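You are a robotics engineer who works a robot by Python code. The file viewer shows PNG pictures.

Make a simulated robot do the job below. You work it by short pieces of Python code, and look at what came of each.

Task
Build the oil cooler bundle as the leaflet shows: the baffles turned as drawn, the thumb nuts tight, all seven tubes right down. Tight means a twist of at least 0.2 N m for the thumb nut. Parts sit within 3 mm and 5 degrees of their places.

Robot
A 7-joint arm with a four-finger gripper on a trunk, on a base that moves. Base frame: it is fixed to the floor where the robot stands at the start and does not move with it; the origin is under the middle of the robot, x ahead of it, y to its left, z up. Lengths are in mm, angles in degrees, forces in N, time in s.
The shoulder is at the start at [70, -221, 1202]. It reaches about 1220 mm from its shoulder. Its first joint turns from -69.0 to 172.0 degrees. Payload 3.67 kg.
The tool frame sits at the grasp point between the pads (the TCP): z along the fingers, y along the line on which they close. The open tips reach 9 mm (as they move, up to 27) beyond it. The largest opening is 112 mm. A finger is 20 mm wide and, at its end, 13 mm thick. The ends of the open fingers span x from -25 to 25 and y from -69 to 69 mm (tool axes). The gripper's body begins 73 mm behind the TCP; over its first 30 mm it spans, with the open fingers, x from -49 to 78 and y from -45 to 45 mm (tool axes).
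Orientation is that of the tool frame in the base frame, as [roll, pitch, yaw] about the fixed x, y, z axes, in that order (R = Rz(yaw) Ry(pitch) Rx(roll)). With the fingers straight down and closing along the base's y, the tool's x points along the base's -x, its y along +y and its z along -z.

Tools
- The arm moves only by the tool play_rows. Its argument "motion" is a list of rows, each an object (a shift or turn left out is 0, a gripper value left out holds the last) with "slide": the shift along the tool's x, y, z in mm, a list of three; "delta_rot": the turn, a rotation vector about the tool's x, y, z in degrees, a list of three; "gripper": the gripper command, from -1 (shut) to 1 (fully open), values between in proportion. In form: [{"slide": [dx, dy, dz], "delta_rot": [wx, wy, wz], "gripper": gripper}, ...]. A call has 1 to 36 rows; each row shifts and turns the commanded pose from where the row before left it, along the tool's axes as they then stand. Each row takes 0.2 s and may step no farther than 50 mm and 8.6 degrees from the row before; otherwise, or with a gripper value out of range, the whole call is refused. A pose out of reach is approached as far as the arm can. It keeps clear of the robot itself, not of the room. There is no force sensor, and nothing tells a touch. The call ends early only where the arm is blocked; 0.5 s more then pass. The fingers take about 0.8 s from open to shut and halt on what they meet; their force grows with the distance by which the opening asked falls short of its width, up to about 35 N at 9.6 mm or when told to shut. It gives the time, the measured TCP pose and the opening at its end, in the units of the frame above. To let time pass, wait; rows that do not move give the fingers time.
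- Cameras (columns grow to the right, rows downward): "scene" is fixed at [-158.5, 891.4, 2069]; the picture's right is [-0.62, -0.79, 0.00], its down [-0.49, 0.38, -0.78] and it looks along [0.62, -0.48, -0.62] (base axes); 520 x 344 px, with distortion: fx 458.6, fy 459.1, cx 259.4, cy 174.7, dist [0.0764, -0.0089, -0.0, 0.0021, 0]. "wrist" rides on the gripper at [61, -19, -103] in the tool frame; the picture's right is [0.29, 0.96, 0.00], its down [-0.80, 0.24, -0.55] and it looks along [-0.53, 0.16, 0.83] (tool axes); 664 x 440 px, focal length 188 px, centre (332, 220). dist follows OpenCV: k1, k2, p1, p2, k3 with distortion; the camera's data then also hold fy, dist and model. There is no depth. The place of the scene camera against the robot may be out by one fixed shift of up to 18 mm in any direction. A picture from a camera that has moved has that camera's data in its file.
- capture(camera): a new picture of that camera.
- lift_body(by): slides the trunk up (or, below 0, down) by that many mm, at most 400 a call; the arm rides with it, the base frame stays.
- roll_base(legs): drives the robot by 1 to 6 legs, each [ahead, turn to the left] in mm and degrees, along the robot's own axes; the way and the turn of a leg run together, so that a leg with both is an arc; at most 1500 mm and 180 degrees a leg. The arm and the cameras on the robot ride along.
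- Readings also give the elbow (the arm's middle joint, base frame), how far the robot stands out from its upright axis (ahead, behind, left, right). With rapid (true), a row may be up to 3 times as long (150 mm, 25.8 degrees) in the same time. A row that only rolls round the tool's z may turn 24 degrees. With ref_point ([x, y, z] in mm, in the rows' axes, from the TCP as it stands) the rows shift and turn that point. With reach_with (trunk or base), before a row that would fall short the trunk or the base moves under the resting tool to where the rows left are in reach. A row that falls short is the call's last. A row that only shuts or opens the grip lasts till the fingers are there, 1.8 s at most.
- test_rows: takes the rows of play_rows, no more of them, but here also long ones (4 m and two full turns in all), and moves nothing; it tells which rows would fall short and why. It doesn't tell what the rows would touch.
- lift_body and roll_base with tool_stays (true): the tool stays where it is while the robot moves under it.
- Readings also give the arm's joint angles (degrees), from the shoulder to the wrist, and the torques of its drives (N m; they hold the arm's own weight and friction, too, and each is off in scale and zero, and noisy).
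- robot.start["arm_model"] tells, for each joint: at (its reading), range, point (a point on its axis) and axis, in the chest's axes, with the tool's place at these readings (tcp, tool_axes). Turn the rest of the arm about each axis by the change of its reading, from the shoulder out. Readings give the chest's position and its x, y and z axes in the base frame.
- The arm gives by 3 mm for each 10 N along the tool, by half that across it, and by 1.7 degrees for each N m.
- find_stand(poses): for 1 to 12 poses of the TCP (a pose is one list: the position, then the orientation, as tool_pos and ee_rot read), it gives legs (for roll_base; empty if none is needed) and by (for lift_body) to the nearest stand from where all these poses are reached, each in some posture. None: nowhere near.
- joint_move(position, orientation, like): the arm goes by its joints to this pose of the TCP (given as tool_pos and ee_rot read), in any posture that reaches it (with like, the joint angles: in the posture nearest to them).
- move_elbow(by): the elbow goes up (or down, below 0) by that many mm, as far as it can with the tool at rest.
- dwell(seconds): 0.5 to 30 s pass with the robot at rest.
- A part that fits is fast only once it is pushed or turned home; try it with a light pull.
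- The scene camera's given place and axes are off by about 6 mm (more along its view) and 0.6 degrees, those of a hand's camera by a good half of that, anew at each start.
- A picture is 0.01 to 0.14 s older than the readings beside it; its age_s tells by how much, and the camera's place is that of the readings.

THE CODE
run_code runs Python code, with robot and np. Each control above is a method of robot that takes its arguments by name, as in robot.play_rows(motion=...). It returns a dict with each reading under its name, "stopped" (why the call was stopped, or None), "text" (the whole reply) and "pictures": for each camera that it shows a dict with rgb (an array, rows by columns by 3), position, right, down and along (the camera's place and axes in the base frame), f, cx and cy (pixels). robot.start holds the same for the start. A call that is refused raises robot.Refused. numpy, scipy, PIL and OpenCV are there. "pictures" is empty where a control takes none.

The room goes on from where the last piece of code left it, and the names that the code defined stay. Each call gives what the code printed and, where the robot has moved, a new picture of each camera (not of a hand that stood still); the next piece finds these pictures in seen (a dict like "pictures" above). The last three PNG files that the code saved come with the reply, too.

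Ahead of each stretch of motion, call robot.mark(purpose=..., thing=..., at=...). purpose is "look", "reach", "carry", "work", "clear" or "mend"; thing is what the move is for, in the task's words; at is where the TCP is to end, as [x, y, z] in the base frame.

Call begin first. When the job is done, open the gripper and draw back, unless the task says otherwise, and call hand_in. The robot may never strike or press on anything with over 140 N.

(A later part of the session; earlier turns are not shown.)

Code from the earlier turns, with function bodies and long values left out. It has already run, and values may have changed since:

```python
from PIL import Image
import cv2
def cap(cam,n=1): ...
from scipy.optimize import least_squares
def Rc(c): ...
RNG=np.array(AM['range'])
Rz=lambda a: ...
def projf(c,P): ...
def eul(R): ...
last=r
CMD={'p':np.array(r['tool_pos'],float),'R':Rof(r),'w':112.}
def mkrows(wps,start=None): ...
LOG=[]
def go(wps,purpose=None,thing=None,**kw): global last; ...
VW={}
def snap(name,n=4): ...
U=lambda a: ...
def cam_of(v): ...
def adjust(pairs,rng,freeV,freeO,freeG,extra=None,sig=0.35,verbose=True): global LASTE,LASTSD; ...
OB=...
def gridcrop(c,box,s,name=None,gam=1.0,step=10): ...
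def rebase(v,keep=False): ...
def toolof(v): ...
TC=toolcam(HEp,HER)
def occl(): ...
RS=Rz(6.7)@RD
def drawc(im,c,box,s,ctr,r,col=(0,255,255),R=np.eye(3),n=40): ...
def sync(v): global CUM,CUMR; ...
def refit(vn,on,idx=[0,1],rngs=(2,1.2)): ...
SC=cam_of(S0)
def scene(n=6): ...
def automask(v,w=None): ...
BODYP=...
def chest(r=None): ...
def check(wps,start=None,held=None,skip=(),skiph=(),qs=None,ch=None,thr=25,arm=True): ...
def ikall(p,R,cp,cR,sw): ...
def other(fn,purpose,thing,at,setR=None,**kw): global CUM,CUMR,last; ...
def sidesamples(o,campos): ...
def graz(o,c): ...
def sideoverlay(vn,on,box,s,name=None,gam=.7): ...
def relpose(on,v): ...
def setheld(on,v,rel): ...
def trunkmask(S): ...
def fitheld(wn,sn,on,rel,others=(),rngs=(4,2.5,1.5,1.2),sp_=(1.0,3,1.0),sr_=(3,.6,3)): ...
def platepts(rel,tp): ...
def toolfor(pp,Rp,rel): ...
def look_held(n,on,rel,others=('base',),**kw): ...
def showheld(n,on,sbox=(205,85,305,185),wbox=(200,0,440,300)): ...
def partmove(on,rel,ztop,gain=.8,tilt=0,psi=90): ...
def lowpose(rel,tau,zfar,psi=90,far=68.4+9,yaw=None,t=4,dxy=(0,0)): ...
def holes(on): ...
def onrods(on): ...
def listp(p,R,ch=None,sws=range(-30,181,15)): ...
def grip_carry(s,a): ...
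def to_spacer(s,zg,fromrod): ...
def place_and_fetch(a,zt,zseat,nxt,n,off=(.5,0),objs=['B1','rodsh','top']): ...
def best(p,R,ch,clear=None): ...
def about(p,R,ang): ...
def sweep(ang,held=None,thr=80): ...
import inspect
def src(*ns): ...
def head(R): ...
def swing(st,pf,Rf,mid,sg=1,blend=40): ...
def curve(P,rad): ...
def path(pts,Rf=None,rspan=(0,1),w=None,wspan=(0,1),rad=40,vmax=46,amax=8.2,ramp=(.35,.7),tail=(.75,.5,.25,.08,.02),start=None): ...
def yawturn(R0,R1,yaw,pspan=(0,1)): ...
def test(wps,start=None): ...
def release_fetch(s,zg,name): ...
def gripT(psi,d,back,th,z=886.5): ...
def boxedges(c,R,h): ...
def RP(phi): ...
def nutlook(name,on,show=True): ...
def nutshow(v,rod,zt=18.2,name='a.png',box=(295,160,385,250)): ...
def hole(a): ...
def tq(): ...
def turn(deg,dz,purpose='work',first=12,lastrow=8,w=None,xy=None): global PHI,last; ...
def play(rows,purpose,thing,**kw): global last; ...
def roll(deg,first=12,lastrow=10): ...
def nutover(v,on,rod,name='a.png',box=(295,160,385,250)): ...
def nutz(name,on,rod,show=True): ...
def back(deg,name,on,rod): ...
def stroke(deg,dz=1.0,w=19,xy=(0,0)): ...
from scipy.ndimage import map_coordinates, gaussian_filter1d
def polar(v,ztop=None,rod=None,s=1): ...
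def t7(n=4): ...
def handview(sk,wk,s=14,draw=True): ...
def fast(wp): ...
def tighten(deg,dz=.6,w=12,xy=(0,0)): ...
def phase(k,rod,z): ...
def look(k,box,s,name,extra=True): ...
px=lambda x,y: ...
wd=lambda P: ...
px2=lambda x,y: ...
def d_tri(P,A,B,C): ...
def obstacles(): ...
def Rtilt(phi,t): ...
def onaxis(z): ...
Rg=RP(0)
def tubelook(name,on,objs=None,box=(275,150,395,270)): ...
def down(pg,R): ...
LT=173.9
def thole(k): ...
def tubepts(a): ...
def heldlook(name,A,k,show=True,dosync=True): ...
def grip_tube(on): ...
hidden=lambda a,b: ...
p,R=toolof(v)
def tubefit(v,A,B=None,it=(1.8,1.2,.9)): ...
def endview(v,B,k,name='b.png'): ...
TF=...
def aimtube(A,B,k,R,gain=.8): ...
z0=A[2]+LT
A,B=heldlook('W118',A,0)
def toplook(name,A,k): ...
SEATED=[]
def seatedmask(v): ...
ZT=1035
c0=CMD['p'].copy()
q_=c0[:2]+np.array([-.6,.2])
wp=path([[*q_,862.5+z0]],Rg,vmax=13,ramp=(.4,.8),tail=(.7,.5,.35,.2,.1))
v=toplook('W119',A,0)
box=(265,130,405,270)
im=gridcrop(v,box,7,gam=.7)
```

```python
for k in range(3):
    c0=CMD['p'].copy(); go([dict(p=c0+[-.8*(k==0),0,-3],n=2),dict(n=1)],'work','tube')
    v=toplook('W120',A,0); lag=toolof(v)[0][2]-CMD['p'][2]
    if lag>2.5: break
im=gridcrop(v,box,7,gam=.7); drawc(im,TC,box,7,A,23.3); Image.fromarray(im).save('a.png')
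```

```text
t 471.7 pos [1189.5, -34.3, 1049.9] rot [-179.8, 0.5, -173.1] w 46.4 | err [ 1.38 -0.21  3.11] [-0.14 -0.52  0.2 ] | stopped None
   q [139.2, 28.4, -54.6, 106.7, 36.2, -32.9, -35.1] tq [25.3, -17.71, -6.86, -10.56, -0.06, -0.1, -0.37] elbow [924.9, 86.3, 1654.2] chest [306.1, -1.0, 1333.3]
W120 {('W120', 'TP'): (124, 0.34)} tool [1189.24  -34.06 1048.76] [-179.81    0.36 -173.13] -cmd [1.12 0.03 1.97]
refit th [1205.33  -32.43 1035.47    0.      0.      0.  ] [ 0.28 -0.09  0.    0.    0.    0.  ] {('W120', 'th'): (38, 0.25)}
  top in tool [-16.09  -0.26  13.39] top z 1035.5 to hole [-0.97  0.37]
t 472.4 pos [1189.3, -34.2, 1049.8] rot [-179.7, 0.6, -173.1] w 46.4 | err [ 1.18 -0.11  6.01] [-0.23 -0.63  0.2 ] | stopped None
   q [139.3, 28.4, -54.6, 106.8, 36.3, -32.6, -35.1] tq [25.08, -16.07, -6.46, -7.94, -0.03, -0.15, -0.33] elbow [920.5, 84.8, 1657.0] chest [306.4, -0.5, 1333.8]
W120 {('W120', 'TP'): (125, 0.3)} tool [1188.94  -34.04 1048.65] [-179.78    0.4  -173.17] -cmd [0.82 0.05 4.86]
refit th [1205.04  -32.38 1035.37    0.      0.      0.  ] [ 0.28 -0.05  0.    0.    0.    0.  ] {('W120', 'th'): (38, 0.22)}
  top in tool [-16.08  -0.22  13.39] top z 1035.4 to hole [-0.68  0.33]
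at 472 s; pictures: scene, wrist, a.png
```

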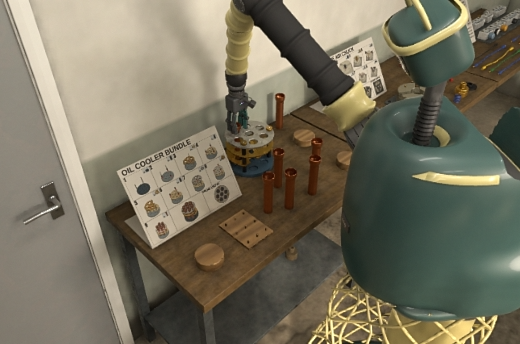

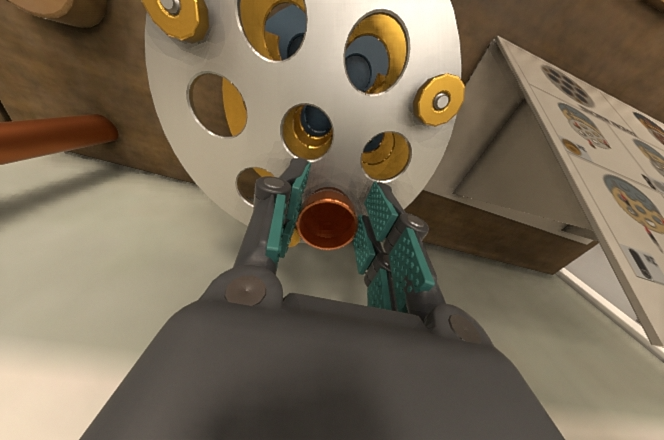

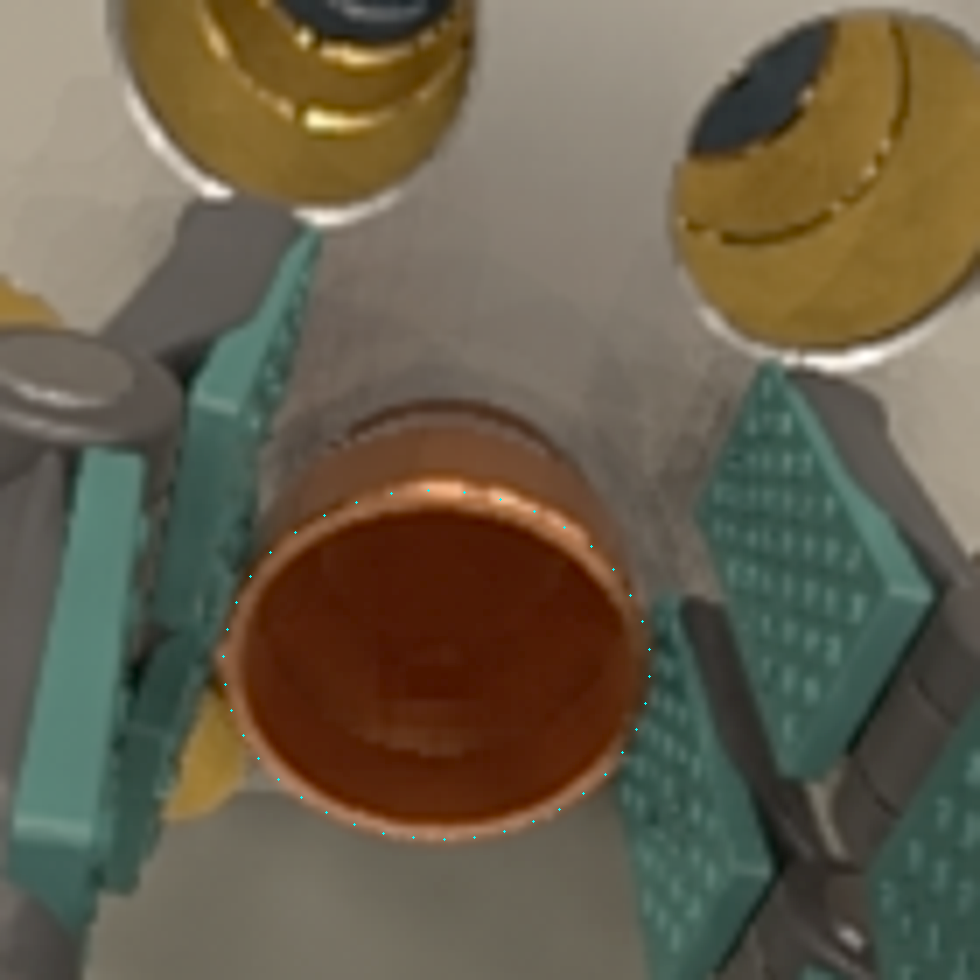

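```python
Pb=OB['base']['pose']
def sock(k,box,s,name):
    v=VW[k]; c=cam_of(v); im=gridcrop(v,box,s,gam=.5)
    for j in list(range(6))+[None]:
        xy=Pb[:2]+(0 if j is None else 62*U(Pb[5]+30+60*j)[:2])
        drawc(im,c,box,s,[*xy,866.5],19.5,(255,0,0),n=36); drawc(im,c,box,s,[*xy,861.5],19,(0,255,0),n=36)
    Image.fromarray(im).save(name)
sock('W46',(410,90,560,260),7,'a.png'); sock('W63',(150,0,260,170),7,'b.png'); sock('W87',(550,0,664,130),8,'c.png')
```

```text
at 472 s; pictures: a.png, b.png, c.png
```

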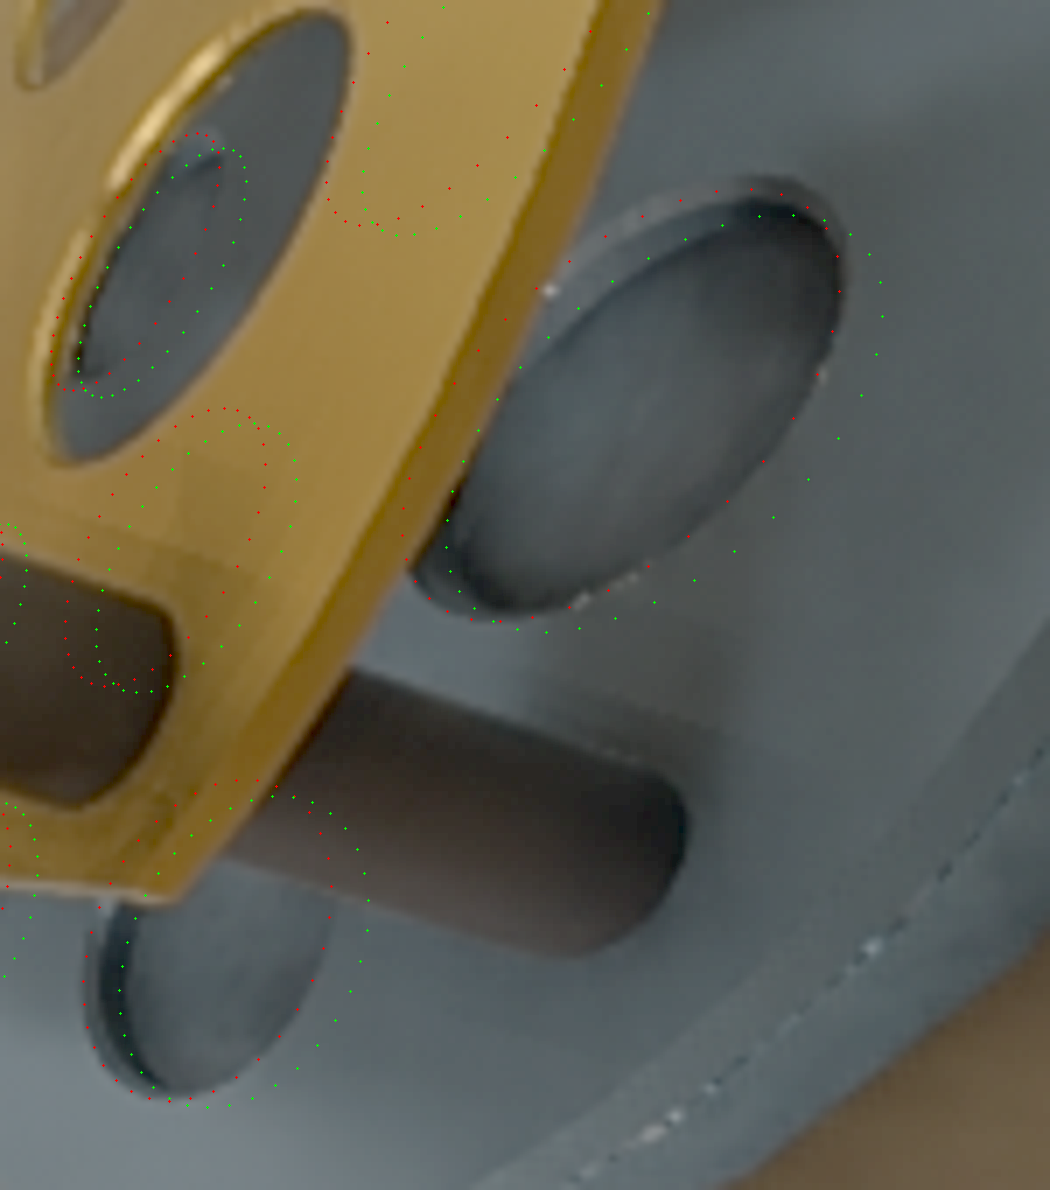

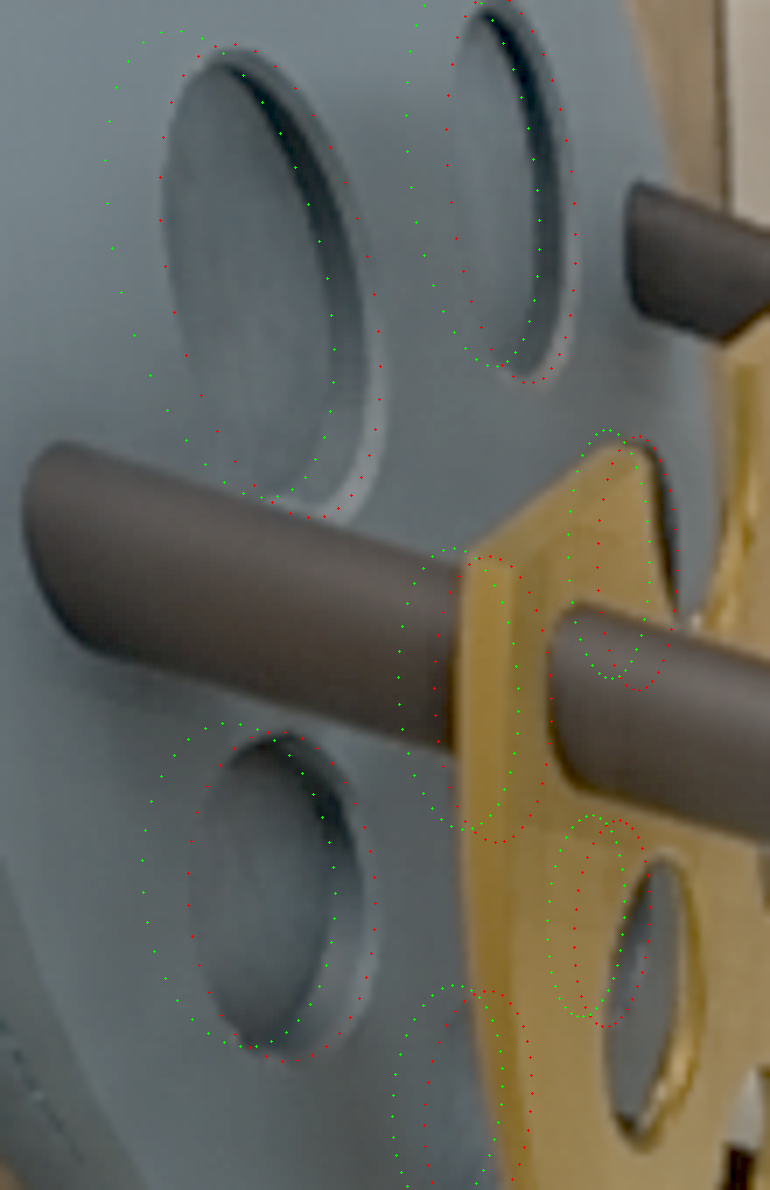

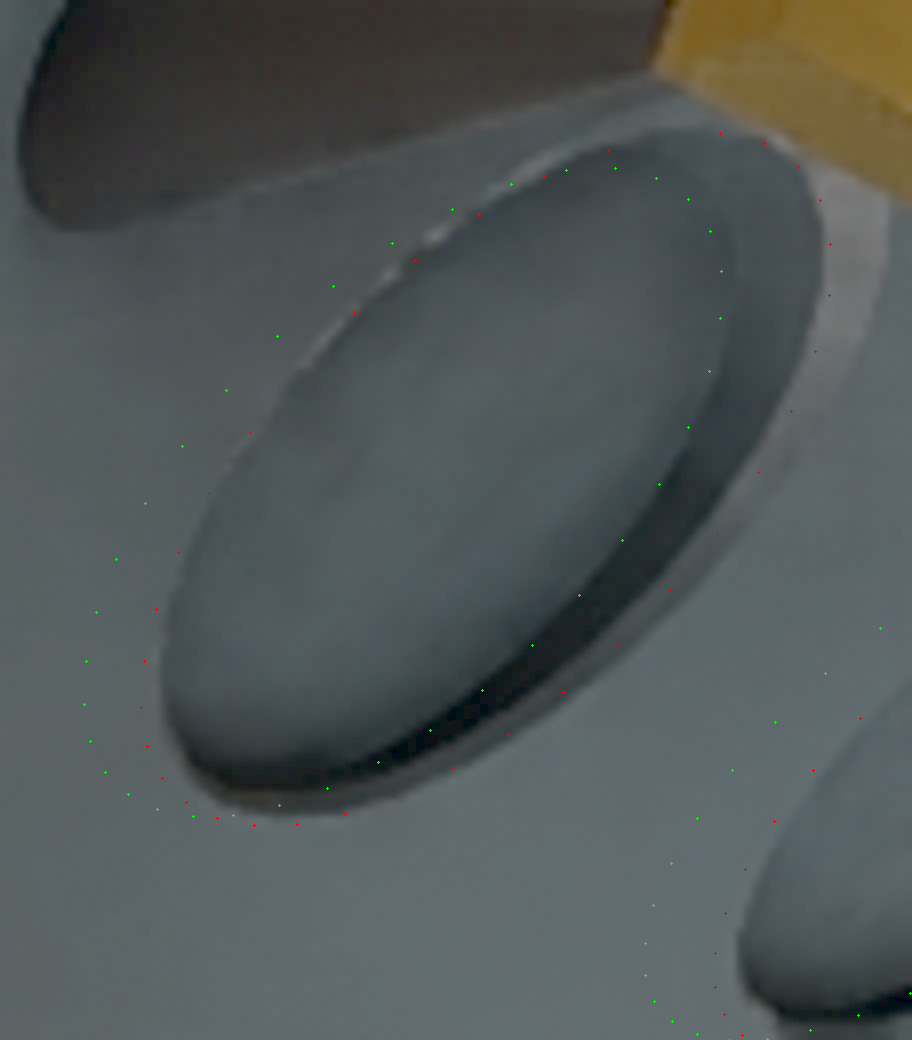

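```python
ZT=1035.3
cp,cR=chest(); b0=np.r_[last['robot x, y, heading'][:2],0]; h0=last['robot x, y, heading'][2]
for hd in(5,15,25):
    ch=(b0+Rz(hd-h0)@(cp-b0),Rz(hd-h0)@cR); print('heading',hd)
    for on in('tA','tB','tC','tE','tF'):
        s=''
        for z in(1037,1240):
            m=[(round(m),sw) for sw in range(-15,76,15) for q,m,e in ikall(np.r_[OB[on]['pose'][:2],z],RS,*ch,sw) if q[5]<0 and q[1]<100 and m>0]; s+=str(m)
        print('  ',on,s)
```

```text
heading 5
   tA [(7, 0), (19, 15), (22, 30), (22, 45), (22, 60), (22, 75)][(3, -15), (8, 0), (14, 15), (22, 30), (24, 45), (24, 60), (24, 75)]
   tB [(11, 0), (14, 15), (14, 30), (14, 45), (14, 60), (14, 75)][(1, -15), (4, 0), (9, 15), (15, 30), (15, 45), (15, 60), (15, 75)]
   tC [(8, -15), (10, 0), (10, 15), (10, 30), (10, 45), (10, 60), (10, 75)][(2, -15), (2, 0), (4, 15), (8, 30), (11, 45), (11, 60), (11, 75)]
   tE [(15, -15), (20, 0), (20, 15), (20, 30), (20, 45), (20, 60), (20, 75)][(11, -15), (9, 0), (8, 15), (9, 30), (13, 45), (21, 60), (21, 75)]
   tF [(29, -15), (36, 0), (43, 15), (49, 30), (50, 45), (43, 60), (36, 75)][(28, -15), (34, 0), (41, 15), (42, 30), (37, 45), (32, 60), (25, 75)]
heading 15
   tA [(1, -15), (13, 0), (17, 15), (17, 30), (17, 45), (17, 60), (17, 75)][(4, -15), (6, 0), (10, 15), (16, 30), (18, 45), (18, 60), (18, 75)]
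   tB [(5, -15), (9, 0), (9, 15), (9, 30), (9, 45), (9, 60), (9, 75)][(0, -15), (1, 0), (4, 15), (9, 30), (10, 45), (10, 60), (10, 75)]
   tC [(5, -15), (5, 0), (5, 15), (5, 30), (5, 45), (5, 60), (5, 75)][(2, -15), (1, 45), (7, 60), (7, 75)]
   tE [(15, -15), (15, 0), (15, 15), (15, 30), (15, 45), (15, 60), (15, 75)][(10, -15), (5, 0), (1, 15), (1, 60), (11, 75)]
   tF [(38, -15), (46, 0), (51, 15), (52, 30), (53, 45), (45, 60), (37, 75)][(36, -15), (38, 0), (37, 15), (37, 30), (40, 45), (34, 60), (26, 75)]
heading 25
   tA [(7, -15), (12, 0), (12, 15), (12, 30), (12, 45), (12, 60), (12, 75)][(3, -15), (4, 0), (5, 15), (9, 30), (13, 45), (13, 60), (13, 75)]
   tB [(4, -15), (4, 0), (4, 15), (4, 30), (4, 45), (4, 60), (4, 75)][(0, 30), (4, 45), (5, 60), (5, 75)]
   tC [(1, -15), (1, 0), (1, 15), (1, 30), (1, 45), (1, 60), (1, 75)][(1, -15)]
   tE [(11, -15), (11, 0), (11, 15), (11, 30), (4, 45)][(9, -15), (1, 0)]
   tF [(48, -15), (45, 0), (42, 15), (42, 30), (44, 45), (47, 60), (38, 75)][(36, -15), (32, 0), (28, 15), (26, 30), (26, 45), (30, 60), (27, 75)]
at 472 s; pictures: none, as the robot has not moved
```

```python
def release_tube(k,w=56):
    v=VW[LASTV]; p=toolof(v)[0]
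    go([dict(p=[CMD['p'][0],CMD['p'][1],p[2]-.8],w=w),dict(n=2)],'clear','tube')
    SEATED.append(k); OB['S%s'%k]=dict(type='tube',pose=np.r_[thole(k),ZT,0,0,0.])
LASTV='W120'; release_tube(0)
c0=CMD['p'].copy()
wp=path([[c0[0],c0[1],1105],[c0[0]-5,c0[1]-45,1120]],rad=25,vmax=30,tail=(.7,.35,.1)); check(wp,thr=20)
go(wp,'clear','tube')
r=other(robot.roll_base,'reach','tube',CMD['p'],legs=[[0,-56]],tool_stays=True); print(r['robot x, y, heading'])
def locTP(name):
    v=snap(name,6); rebase(v); automask(v); v['occl']=occl(); mk=v['mask'].copy(); v['mask']=mk|seatedmask(v)
    for rg in(3,1.8,1.2): out=adjust([(name,'TP')],rg,{name:(.7,.15)},{},[],verbose=False)
    v['mask']=mk; print(name,out,toolof(v)[0]-CMD['p']); sync(v); return v
v=locTP('W121'); refit('W121','S0',idx=[0,1,2],rngs=(3,1.5))
```

```text
t 473.1 pos [1188.3, -35.3, 1048.9] rot [179.9, 0.3, -173.2] w 56.2 | err [ 0.18 -1.21  1.05] [ 0.13 -0.29  0.1 ] | stopped None
   q [139.4, 28.6, -54.7, 106.7, 36.1, -33.2, -35.2] tq [26.8, -18.06, -6.96, -12.47, -0.01, -0.13, -0.28] elbow [921.1, 76.3, 1657.8] chest [306.8, -0.3, 1333.6]
7 rows; near: {('hand', 'N0'): (13.8, 0), ('hand', 'S0'): (4.6, 0)}
  q min [139.48  24.95 -62.35 106.6   33.3  -38.99 -36.72   0.  ] max [144.85  27.93 -55.09 107.63  35.94 -34.09 -34.18   0.  ] end [144.85  25.71 -62.35 107.63  33.3  -38.99 -36.72   0.  ] elbow [ 891.08   66.5  1695.35]
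t 474.9 pos [1183.7, -79.9, 1120.4] rot [179.9, 0.3, -173.2] w 56.2 | err [ 0.58 -0.81  0.4 ] [ 0.13 -0.29  0.1 ] | stopped None
   q [144.7, 25.5, -62.7, 107.7, 34.2, -39.2, -37.7] tq [24.24, -19.14, -7.8, -15.13, 0.0, -0.03, -0.12] elbow [887.2, 69.8, 1695.5] chest [307.5, -0.5, 1332.3]
t 482.4 pos [1182.1, -81.6, 1119.5] rot [-179.7, 0.2, -173.4] w 56.2 | err [0. 0. 0.] [0. 0. 0.] | stopped None
   q [129.0, -14.8, -22.2, 88.2, 34.7, -49.9, -21.8] tq [46.02, 0.85, -10.02, -15.65, 0.03, 0.01, -0.21] elbow [801.6, 3.2, 1624.6] chest [305.5, -0.8, 1333.9]
[305.2, 1.0, 12.3]
W121 {('W121', 'TP'): (177, 0.17)} [ 0.23 -0.14  1.14]
refit S0 [1201.93  -34.71 1041.99    0.      0.      0.  ] [-2.43 -2.65  6.69  0.    0.    0.  ] {('W121', 'S0'): (26, 0.12)}
at 482 s; pictures: scene, wrist
```

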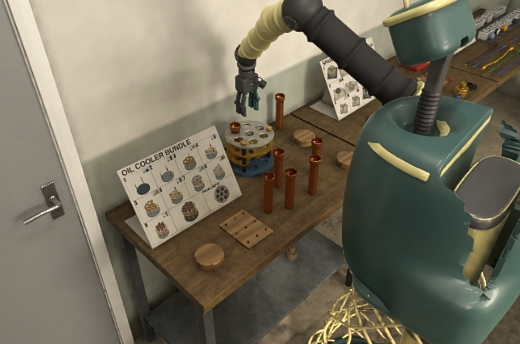

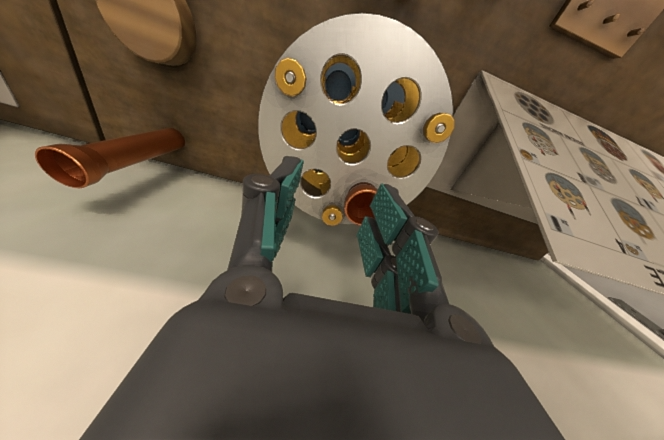

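```python
print(r['text'])
def seatcheck(wn,ks,sn=None):
    S=scene(10); sn=sn or 'S'+wn[1:]; VW[sn]=S; S['occl']=[]; trunkmask(S)
    box=(222,108,282,158); im=gridcrop(S,box,16,gam=.7)
    for k in ks:
        on='S%s'%k; OB[on]['pose'][:3]=np.r_[thole(k),ZT]
        try:
            for rg in(2,1.2): out=adjust([(wn,on)],rg,{},{on:[2]},[],verbose=False)
            print(' hole',k,'top z',round(OB[on]['pose'][2],1),out)
        except ValueError: print(' hole',k,'hidden')
        OB[on]['pose'][2]=ZT; drawc(im,SC,box,16,np.r_[thole(k),ZT],23.3,n=24)
    Image.fromarray(im).save('b.png')
seatcheck('W121',[0])
v=VW['W121']; box=(320,165,400,245); im=gridcrop(v,box,10,gam=.7); drawc(im,cam_of(v),box,10,np.r_[thole(0),ZT],23.3); Image.fromarray(im).save('a.png')
```

```text
time_s: 482.4
tool_pos: [1182.1, -81.6, 1119.5]
ee_rot: [-179.7, 0.2, -173.4]
width: 56.2
joint angles: [129.0, -14.8, -22.2, 88.2, 34.7, -49.9, -21.8]
joint torques: [46.02, 0.85, -10.02, -15.65, 0.03, 0.01, -0.21]
elbow: [801.6, 3.2, 1624.6]
trunk travel left (down, up): [-782.0, 58.0]
robot x, y, heading: [305.2, 1.0, 12.3]
stands out: [907.0, 280.0, 300.0, 328.0]
chest position: [305.5, -0.8, 1333.9]
chest axes: [[0.9772, 0.2124, -0.0003], [-0.2124, 0.9772, 0.0003], [0.0003, -0.0003, 1.0]]
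cut short: leg 1
 hole 0 top z 1034.4 {('W121', 'S0'): (16, 0.13)}
at 482 s; pictures: b.png, a.png
```

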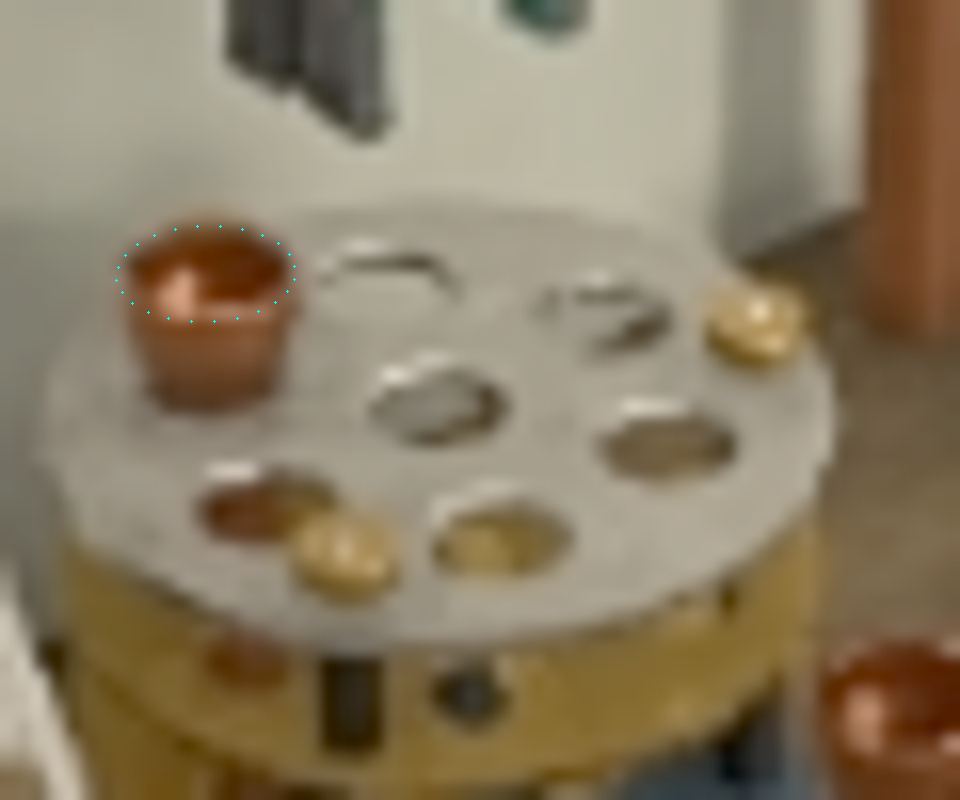

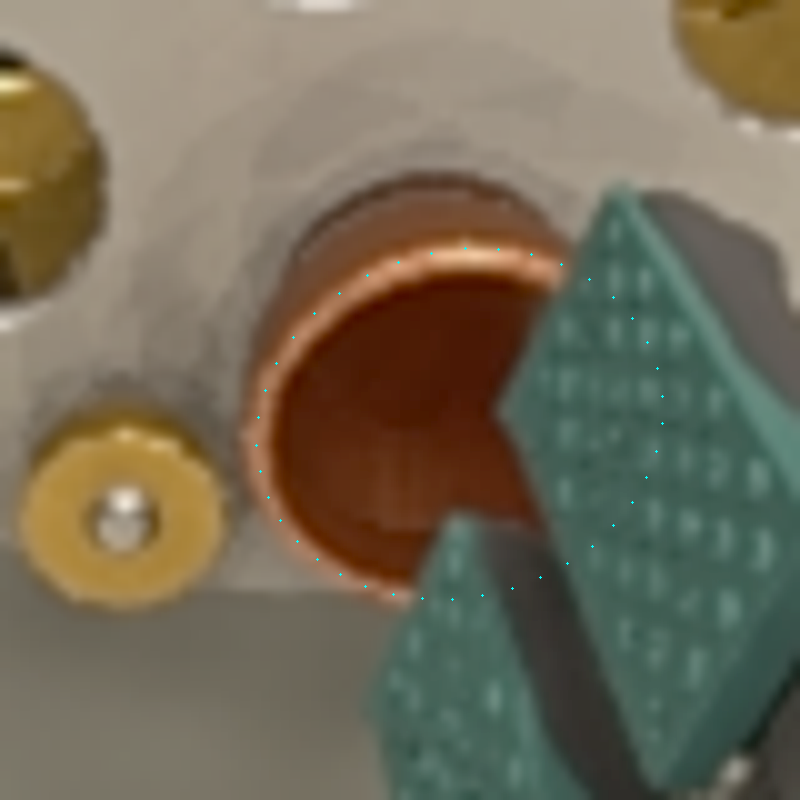

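```python
import inspect
S=scene(6)
Image.fromarray(S['rgb'].astype(np.uint8)).resize((1560,1032),Image.LANCZOS).save('a.png')
c=cap('wrist',4)
Image.fromarray(c['rgb'].astype(np.uint8)).resize((1328,880),Image.LANCZOS).save('b.png')
print(RNG, LT, ZT, [thole(k) for k in [0,1,2,3,4,5,None]])
```

```text
[[ -66.  170.]
 [ -23.  147.]
 [-147.  147.]
 [   2.  144.]
 [-164.  164.]
 [-115.  115.]
 [-172.  172.]] 173.9 1035.3 [array([1204.36,  -32.05]), array([1146.99,   -8.54]), array([1097.94,  -46.46]), array([1106.26, -107.9 ]), array([1163.63, -131.42]), array([1212.68,  -93.49]), array([1155.31,  -69.98])]
at 482 s; pictures: a.png, b.png
```

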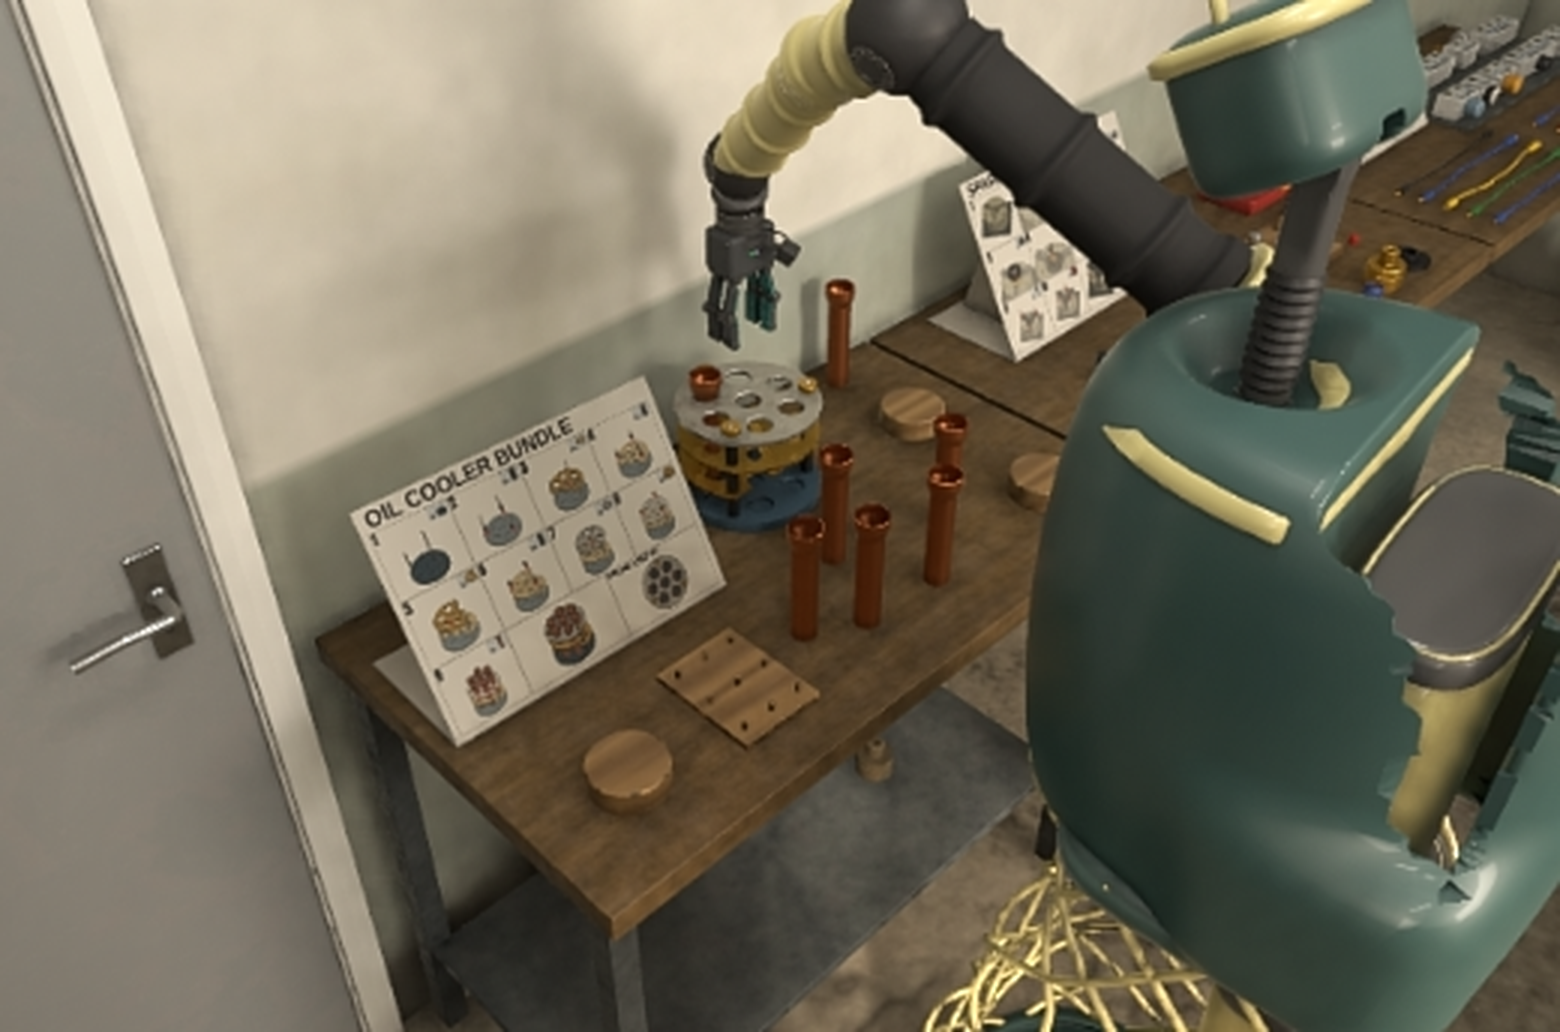

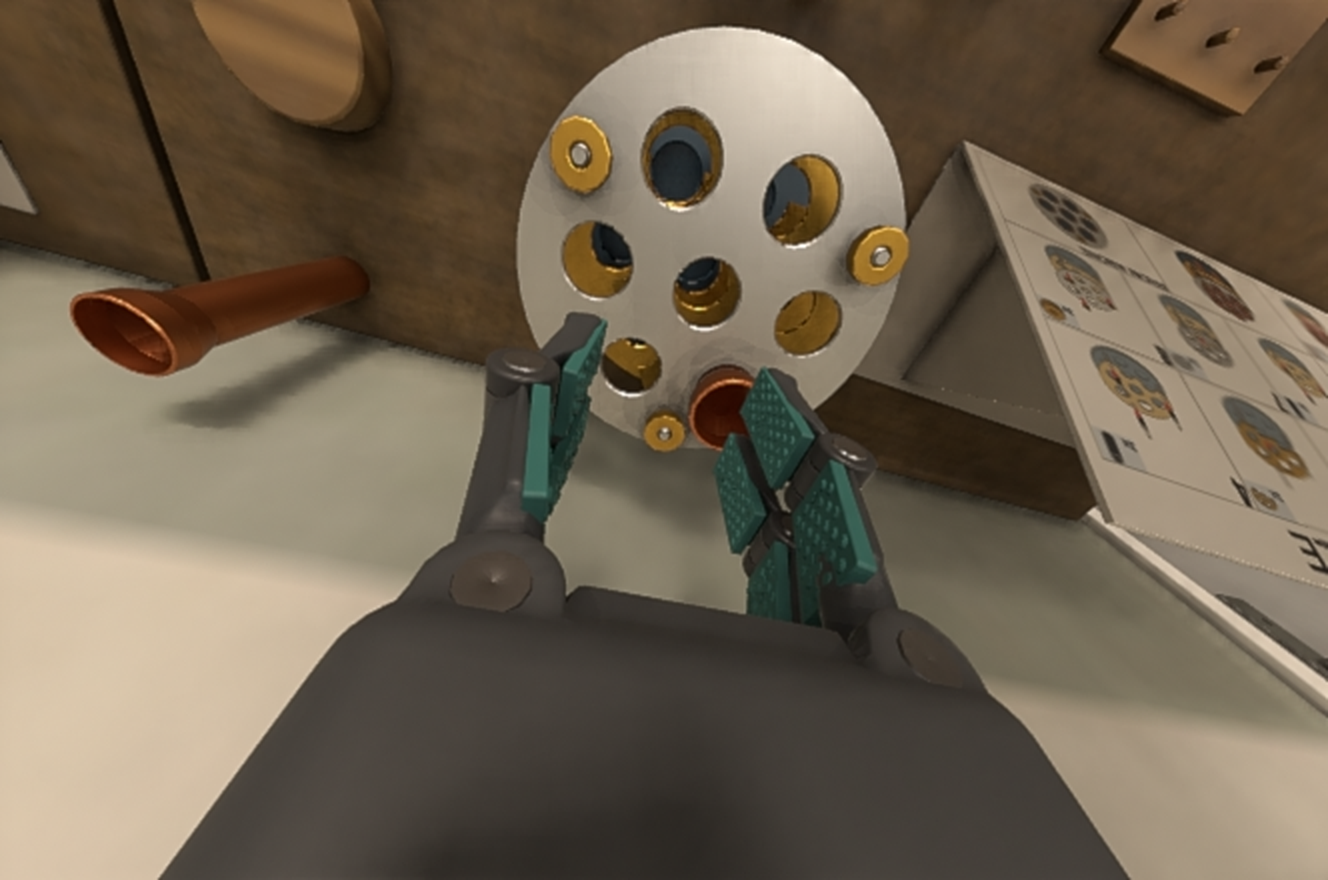

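```python
for nm,phi in [('tF',0),('tD',0),('tA',0),('tB',0),('tC',0),('tE',0),('tC',-30),('tC',30),('tB',-30)]:
    P=OB[nm]['pose'][:2]; R=RP(phi); print(nm,phi)
    wps=[dict(p=[*P,1120],R=R,v=1e4,a=360),dict(p=[*P,1036.5],R=R,v=1e4,a=360),dict(p=[*P,1240],R=R,v=1e4,a=360),dict(p=[1155,-70,1240],R=R,v=1e4,a=360)]
    rows,_=mkrows(wps); t=robot.test_rows(motion=rows); print('  ',t['text'][:400])
for nm in ['tF','tC','tB']:
    for z in (1036.5,1240):
        print(nm,z); listp([*OB[nm]['pose'][:2],z],RS,sws=range(-60,91,15))
for l in LOG[-12:]: print(l[0]['p'],eul(l[0]['R']),l[0]['w'],l[1]['width'],l[1]['joint angles'],l[1]['time_s'])
```

```text
ow [ 859. -220. 1616.]
 sw -15 [ 127.   11.  -26.   62. -164.   67.  155.] margin 0 elbow [ 859. -220. 1616.]
 sw 0 [130.  17. -14.  62.   0. -66. -17.] margin 40 elbow [ 848. -277. 1623.]
 sw 15 [131.  25.  -1.  62. -16. -67.  -8.] margin 39 elbow [ 839. -335. 1616.]
 sw 15 [131.  25.  -1.  62. 164.  67. 172.] margin 0 elbow [ 839. -335. 1616.]
 sw 30 [130.  32.  12.  62. -32. -70.  -0.] margin 40 elbow [ 832. -389. 1593.]
 sw 45 [127.  39.  27.  62. -46. -75.   6.] margin 40 elbow [ 829. -435. 1558.]
 sw 60 [121.  45.  44.  62. -60. -82.  11.] margin 33 elbow [ 830. -472. 1512.]
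 sw 60 [ 121.   45.   44.   62.  120.   82. -169.] margin 3 elbow [ 830. -472. 1512.]
 sw 60 [ -59.  135. -136.   62.  -60.  -82.   11.] margin 7 elbow [ 830. -472. 1512.]
 sw 60 [ -59.  135. -136.   62.  120.   82. -169.] margin 3 elbow [ 830. -472. 1512.]
 sw 75 [113.  49.  63.  62. -73. -89.  14.] margin 26 elbow [ 833. -495. 1458.]
 sw 75 [ 113.   49.   63.   62.  107.   89. -166.] margin 6 elbow [ 833. -495. 1458.]
 sw 90 [101.  52.  85.  62. -86. -97.  16.] margin 18 elbow [ 840. -504. 1401.]
 sw 90 [ 101.   52.   85.   62.   94.   97. -164.] margin 8 elbow [ 840. -504. 1401.]
tC 1036.5
 sw -15 [142. -10. -11. 138.  70. -16. -66.] margin 6 elbow [ 738.  -45. 1716.]
 sw -15 [ 142.  -10.  -11.  138. -110.   16.  114.] margin 6 elbow [ 738.  -45. 1716.]
 sw 0 [144.   3.  -4. 138.  -0.  -6.   1.] margin 6 elbow [ 755. -160. 1732.]
 sw 15 [144.  16.   2. 138. -70. -16.  67.] margin 6 elbow [ 767. -276. 1716.]
 sw 15 [ 144.   16.    2.  138.  110.   16. -113.] margin 6 elbow [ 767. -276. 1716.]
 sw 30 [142.  30.  10. 138. -82. -30.  76.] margin 6 elbow [ 773. -385. 1672.]
 sw 30 [ 142.   30.   10.  138.   98.   30. -104.] margin 6 elbow [ 773. -385. 1672.]
 sw 45 [138.  43.  19. 138. -88. -44.  78.] margin 6 elbow [ 772. -479. 1602.]
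 sw 45 [ 138.   43.   19.  138.   92.   44. -102.] margin 6 elbow [ 772. -479. 1602.]
 sw 60 [130.  55.  32. 138. -92. -59.  78.] margin 6 elbow [ 764. -553. 1510.]
 sw 60 [ 130.   55.   32.  138.   88.   59. -102.] margin 6 elbow [ 764. -553. 1510.]
 sw 75 [111.  65.  55. 138. -96. -73.  77.] margin 6 elbow [ 751. -600. 1403.]
 sw 75 [ 111.   65.   55.  138.   84.   73. -103.] margin 6 elbow [ 751. -600. 1403.]
 sw 90 [  78.   69.   93.  138. -100.  -87.   75.] margin 6 elbow [ 732. -617. 1288.]
 sw 90 [  78.   69.   93.  138.   80.   87. -105.] margin 6 elbow [ 732. -617. 1288.]
tC 1240
 sw -15 [168. -12. -12. 136.  24. -37. -24.] margin 2 elbow [ 535.  -71. 1825.]
 sw -15 [ 168.  -12.  -12.  136. -156.   37.  156.] margin 2 elbow [ 535.  -71. 1825.]
 sw 30 [169.  28.   9. 136. -43. -45.  43.] margin 1 elbow [ 591. -407. 1782.]
 sw 30 [ 169.   28.    9.  136.  137.   45. -137.] margin 1 elbow [ 591. -407. 1782.]
 sw 45 [165.  41.  18. 136. -55. -56.  55.] margin 5 elbow [ 622. -496. 1714.]
 sw 45 [ 165.   41.   18.  136.  125.   56. -125.] margin 5 elbow [ 622. -496. 1714.]
 sw 60 [157.  53.  30. 136. -63. -68.  64.] margin 8 elbow [ 658. -563. 1625.]
 sw 60 [ 157.   53.   30.  136.  117.   68. -116.] margin 8 elbow [ 658. -563. 1625.]
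 sw 75 [141.  63.  51. 136. -69. -81.  70.] margin 8 elbow [ 694. -604. 1522.]
 sw 75 [ 141.   63.   51.  136.  111.   81. -110.] margin 8 elbow [ 694. -604. 1522.]
 sw 75 [ -39.  117. -129.  136.  -69.  -81.   70.] margin 8 elbow [ 694. -604. 1522.]
 sw 75 [ -39.  117. -129.  136.  111.   81. -110.] margin 8 elbow [ 694. -604. 1522.]
 sw 90 [110.  68.  86. 136. -74. -95.  74.] margin 8 elbow [ 730. -615. 1411.]
 sw 90 [ 110.   68.   86.  136.  106.   95. -106.] margin 8 elbow [ 730. -615. 1411.]
tB 1036.5
 sw -15 [145. -20.   3. 134.  61. -17. -40.] margin 3 elbow [ 686.   40. 1712.]
 sw -15 [ 145.  -20.    3.  134. -119.   17.  140.] margin 3 elbow [ 686.   40. 1712.]
 sw 0 [143.  -7.   9. 134.  -0.  -9.  17.] margin 10 elbow [ 734.  -65. 1727.]
 sw 15 [141.   6.  16. 134. -61. -17.  74.] margin 10 elbow [ 778. -171. 1712.]
 sw 15 [ 141.    6.   16.  134.  119.   17. -106.] margin 10 elbow [ 778. -171. 1712.]
 sw 30 [136.  19.  24. 134. -77. -30.  87.] margin 10 elbow [ 815. -272. 1668.]
 sw 30 [136.  19.  24. 134. 103.  30. -93.] margin 10 elbow [ 815. -272. 1668.]
 sw 45 [129.  30.  34. 134. -85. -44.  91.] margin 10 elbow [ 841. -361. 1598.]
 sw 45 [129.  30.  34. 134.  95.  44. -89.] margin 10 elbow [ 841. -361. 1598.]
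 sw 60 [118.  40.  47. 134. -90. -59.  91.] margin 10 elbow [ 855. -432. 1508.]
 sw 60 [118.  40.  47. 134.  90.  59. -89.] margin 10 elbow [ 855. -432. 1508.]
 sw 60 [ -62.  140. -133.  134.  -90.  -59.   91.] margin 4 elbow [ 855. -432. 1508.]
 sw 60 [ -62.  140. -133.  134.   90.   59.  -89.] margin 4 elbow [ 855. -432. 1508.]
 sw 75 [103.  48.  65. 134. -95. -73.  91.] margin 10 elbow [ 857. -480. 1402.]
 sw 75 [103.  48.  65. 134.  85.  73. -89.] margin 10 elbow [ 857. -480. 1402.]
 sw 90 [ 83.  51.  87. 134. -99. -87.  89.] margin 10 elbow [ 845. -501. 1289.]
 sw 90 [ 83.  51.  87. 134.  81.  87. -91.] margin 10 elbow [ 845. -501. 1289.]
tB 1240
 sw -15 [170. -16.   4. 133.  24. -38.  -6.] margin 0 elbow [ 513.  -37. 1820.]
 sw 0 [168.  -2.  11. 133.  -0. -35.  17.] margin 2 elbow [ 555. -143. 1834.]
 sw 15 [165.  10.  18. 133. -24. -38.  40.] margin 5 elbow [ 605. -246. 1820.]
 sw 15 [ 165.   10.   18.  133.  156.   38. -140.] margin 5 elbow [ 605. -246. 1820.]
 sw 30 [159.  23.  27. 133. -42. -46.  58.] margin 11 elbow [ 658. -339. 1777.]
 sw 30 [ 159.   23.   27.  133.  138.   46. -122.] margin 11 elbow [ 658. -339. 1777.]
 sw 45 [151.  34.  38. 133. -55. -56.  70.] margin 11 elbow [ 713. -415. 1710.]
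 sw 45 [ 151.   34.   38.  133.  125.   56. -110.] margin 11 elbow [ 713. -415. 1710.]
 sw 45 [ -29.  146. -142.  133.  -55.  -56.   70.] margin 1 elbow [ 713. -415. 1710.]
 sw 45 [ -29.  146. -142.  133.  125.   56. -110.] margin 1 elbow [ 713. -415. 1710.]
 sw 60 [139.  43.  53. 133. -64. -69.  79.] margin 11 elbow [ 764. -469. 1622.]
 sw 60 [ 139.   43.   53.  133.  116.   69. -101.] margin 11 elbow [ 764. -469. 1622.]
 sw 60 [ -41.  137. -127.  133.  -64.  -69.   79.] margin 10 elbow [ 764. -469. 1622.]
 sw 60 [ -41.  137. -127.  133.  116.   69. -101.] margin 10 elbow [ 764. -469. 1622.]
 sw 75 [122.  49.  72. 133. -70. -82.  84.] margin 11 elbow [ 808. -498. 1519.]
 sw 75 [122.  49.  72. 133. 110.  82. -96.] margin 11 elbow [ 808. -498. 1519.]
 sw 75 [ -58.  131. -108.  133.  -70.  -82.   84.] margin 8 elbow [ 808. -498. 1519.]
 sw 75 [ -58.  131. -108.  133.  110.   82.  -96.] margin 8 elbow [ 808. -498. 1519.]
 sw 90 [102.  51.  95. 133. -75. -95.  89.] margin 11 elbow [ 842. -499. 1409.]
 sw 90 [102.  51.  95. 133. 105.  95. -91.] margin 11 elbow [ 842. -499. 1409.]
[1241.81  -58.07 1035.1 ] [-180.     0.    90.5] 40.0 39.3 [118.4, 23.8, -63.9, 98.0, 63.2, -52.6, 44.3] 455.1
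[1216.1   238.67 1066.5 ] [-180.     0.  -173.3] 62.0 61.4 [124.8, 10.6, -44.0, 93.0, 42.7, -46.1, -14.0] 459.3
[1217.41  241.9  1036.5 ] [-180.     0.  -173.3] 62.0 61.4 [123.0, 11.9, -42.5, 92.4, 44.0, -44.0, -15.3] 460.6
[1217.7   241.28 1037.55] [ 179.92    0.16 -173.14] 32 46.4 [122.9, 11.9, -42.5, 92.3, 43.8, -44.2, -15.2] 462.4
[1189.45  -33.8  1200.29] [-180.     0.  -173.3] 32 46.4 [145.6, 18.2, -63.6, 105.6, 32.0, -47.5, -31.8] 466.1
[1189.54  -33.82 1181.29] [-180.     0.  -173.3] 32 46.4 [145.2, 19.3, -62.6, 106.2, 32.4, -45.6, -32.1] 467.7
[1188.92  -34.09 1049.79] [-180.     0.  -173.3] 32 46.4 [139.1, 28.2, -54.7, 106.6, 36.2, -33.4, -34.9] 470.9
[1188.12  -34.09 1046.79] [-180.     0.  -173.3] 32 46.4 [139.2, 28.4, -54.6, 106.7, 36.2, -32.9, -35.1] 471.7
[1188.12  -34.09 1043.79] [-180.     0.  -173.3] 32 46.4 [139.3, 28.4, -54.6, 106.8, 36.3, -32.6, -35.1] 472.4
[1188.12  -34.09 1047.85] [-180.     0.  -173.3] 56 56.2 [139.4, 28.6, -54.7, 106.7, 36.1, -33.2, -35.2] 473.1
[1183.12  -79.09 1120.  ] [-180.     0.  -173.3] 56 56.2 [144.7, 25.5, -62.7, 107.7, 34.2, -39.2, -37.7] 474.9
[1182.1  -81.6 1119.5] [-179.7    0.2 -173.4] 56 56.2 [129.0, -14.8, -22.2, 88.2, 34.7, -49.9, -21.8] 482.4
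at 482 s; pictures: scene, wrist
```

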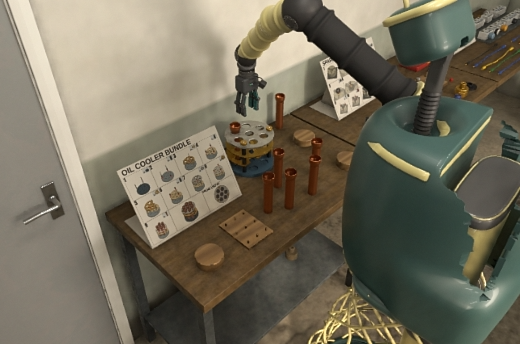

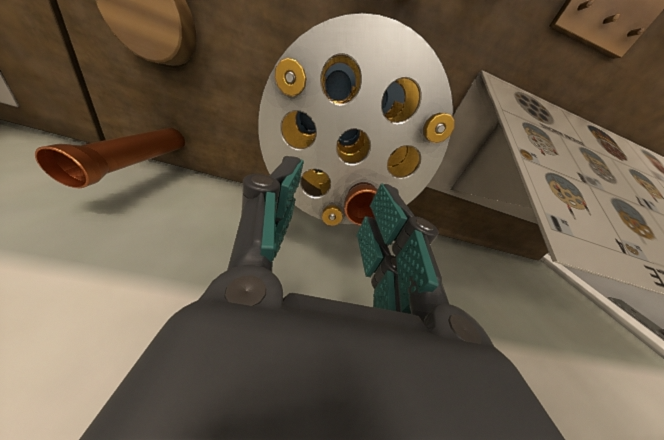

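```python
for nm,phi in [('tF',0),('tD',0),('tA',0),('tB',0),('tC',0),('tE',0),('tC',-30),('tC',30),('tB',-30)]:
    P=OB[nm]['pose'][:2]; R=RP(phi); print(nm,phi)
    wps=[dict(p=[*P,1120],R=R,v=1e4,a=360),dict(p=[*P,1036.5],R=R,v=1e4,a=360),dict(p=[*P,1240],R=R,v=1e4,a=360),dict(p=[1155,-70,1240],R=R,v=1e4,a=360)]
    rows,_=mkrows(wps); t=robot.test_rows(motion=rows); print('  ',t['text'][:400])
print(BODYP.min(0),BODYP.max(0)); print(BODYP[BODYP[:,0]<-31])
```

```text
tF 0
   every row is in reach
tD 0
   every row is in reach
tA 0
   every row is in reach
tB 0
   every row is in reach
tC 0
   every row is in reach
tE 0
   every row is in reach
tC -30
   every row is in reach
tC 30
   every row is in reach
tB -30
   every row is in reach
[ -49.  -42. -136.] [ 86.  42. -76.]
[[ -49.    -20.   -103.  ]
 [ -49.    -20.    -94.  ]
 [ -49.    -20.    -85.  ]
 [ -49.    -20.    -76.  ]
 [ -49.    -12.   -103.  ]
 [ -49.    -12.    -94.  ]
 [ -49.    -12.    -85.  ]
 [ -49.    -12.    -76.  ]
 [ -49.     -4.   -103.  ]
 [ -49.     -4.    -94.  ]
 [ -49.     -4.    -85.  ]
 [ -49.     -4.    -76.  ]
 [ -49.      4.   -103.  ]
 [ -49.      4.    -94.  ]
 [ -49.      4.    -85.  ]
 [ -49.      4.    -76.  ]
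 [ -49.     12.   -103.  ]
 [ -49.     12.    -94.  ]
 [ -49.     12.    -85.  ]
 [ -49.     12.    -76.  ]
 [ -49.     20.   -103.  ]
 [ -49.     20.    -94.  ]
 [ -49.     20.    -85.  ]
 [ -49.     20.    -76.  ]
 [ -42.67  -20.   -103.  ]
 [ -42.67  -20.    -94.  ]
 [ -42.67  -20.    -85.  ]
 [ -42.67  -20.    -76.  ]
 [ -42.67  -12.   -103.  ]
 [ -42.67  -12.    -76.  ]
 [ -42.67   -4.   -103.  ]
 [ -42.67   -4.    -76.  ]
 [ -42.67    4.   -103.  ]
 [ -42.67    4.    -76.  ]
 [ -42.67   12.   -103.  ]
 [ -42.67   12.    -76.  ]
 [ -42.67   20.   -103.  ]
 [ -42.67   20.    -94.  ]
 [ -42.67   20.    -85.  ]
 [ -42.67   20.    -76.  ]
 [ -36.33  -20.   -103.  ]
 [ -36.33  -20.    -94.  ]
 [ -36.33  -20.    -85.  ]
 [ -36.33  -20.    -76.  ]
 [ -36.33  -12.   -103.  ]
 [ -36.33  -12.    -76.  ]
 [ -36.33   -4.   -103.  ]
 [ -36.33   -4.    -76.  ]
 [ -36.33    4.   -103.  ]
 [ -36.33    4.    -76.  ]
 [ -36.33   12.   -103.  ]
 [ -36.33   12.    -76.  ]
 [ -36.33   20.   -103.  ]
 [ -36.33   20.    -94.  ]
 [ -36.33   20.    -85.  ]
 [ -36.33   20.    -76.  ]]
at 482 s; pictures: scene, wrist
```

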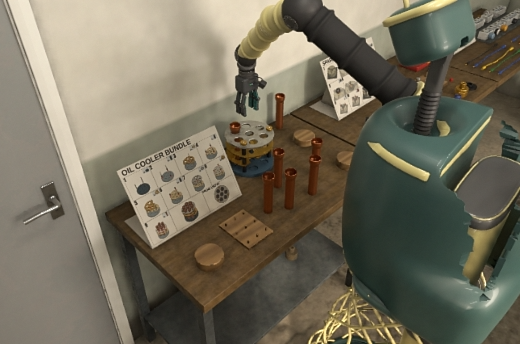

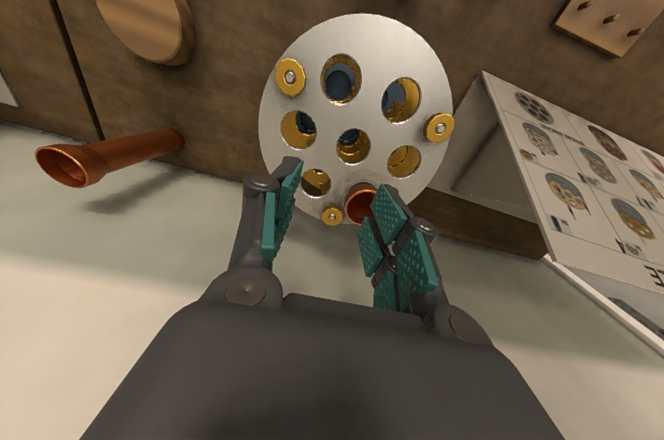

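```python
R=RS; P=OB['tF']['pose'][:2]; pa=np.r_[P-16.5*U(6.7)[:2],1066.5]
wp=path([np.r_[pa[:2]-6*U(6.7)[:2],1110],pa],R,rspan=(0,.5),w=62,wspan=(0,.6),rad=45)
check(wp,thr=30); test(wp)
go(wp,'reach','tube')
a=tubelook('W122','tF',objs=None)
```

```text
12 rows; near: {('hand', 'wall'): (26.6, 11), ('hand', 'tF'): (19.7, 11)}
  q min [116.79 -13.63 -30.78  67.51  28.11 -56.36 -33.07   0.  ] max [128.57   8.06 -22.77  87.6   34.35 -50.06 -22.44   0.  ] end [116.79   8.06 -30.06  67.51  28.59 -55.08 -33.05   0.  ] elbow [ 900.91 -190.83 1536.5 ]
12 every row is in reach
t 485.1 pos [1278.5, -357.4, 1066.1] rot [-179.9, 0.0, -173.4] w 61.9 | err [ 0.71  0.55 -0.4 ] [-0.1  -0.01 -0.1 ] | stopped None
   q [117.6, 9.6, -27.3, 67.5, 24.5, -54.1, -30.7] tq [48.69, -6.05, -7.52, -19.18, 0.15, -0.04, -0.18] elbow [898.2, -203.3, 1545.7] chest [305.7, -1.1, 1334.2]
refit tF [1297.77 -354.42 1024.24    0.      0.      0.  ] [3.6  1.61 0.   0.   0.   0.  ] {('W122', 'tF'): (26, 0.57)}
  tube in tool [-19.36   1.03  41.6 ] tool [1278.69 -357.59 1065.86]
at 485 s; pictures: scene, wrist, a.png
```

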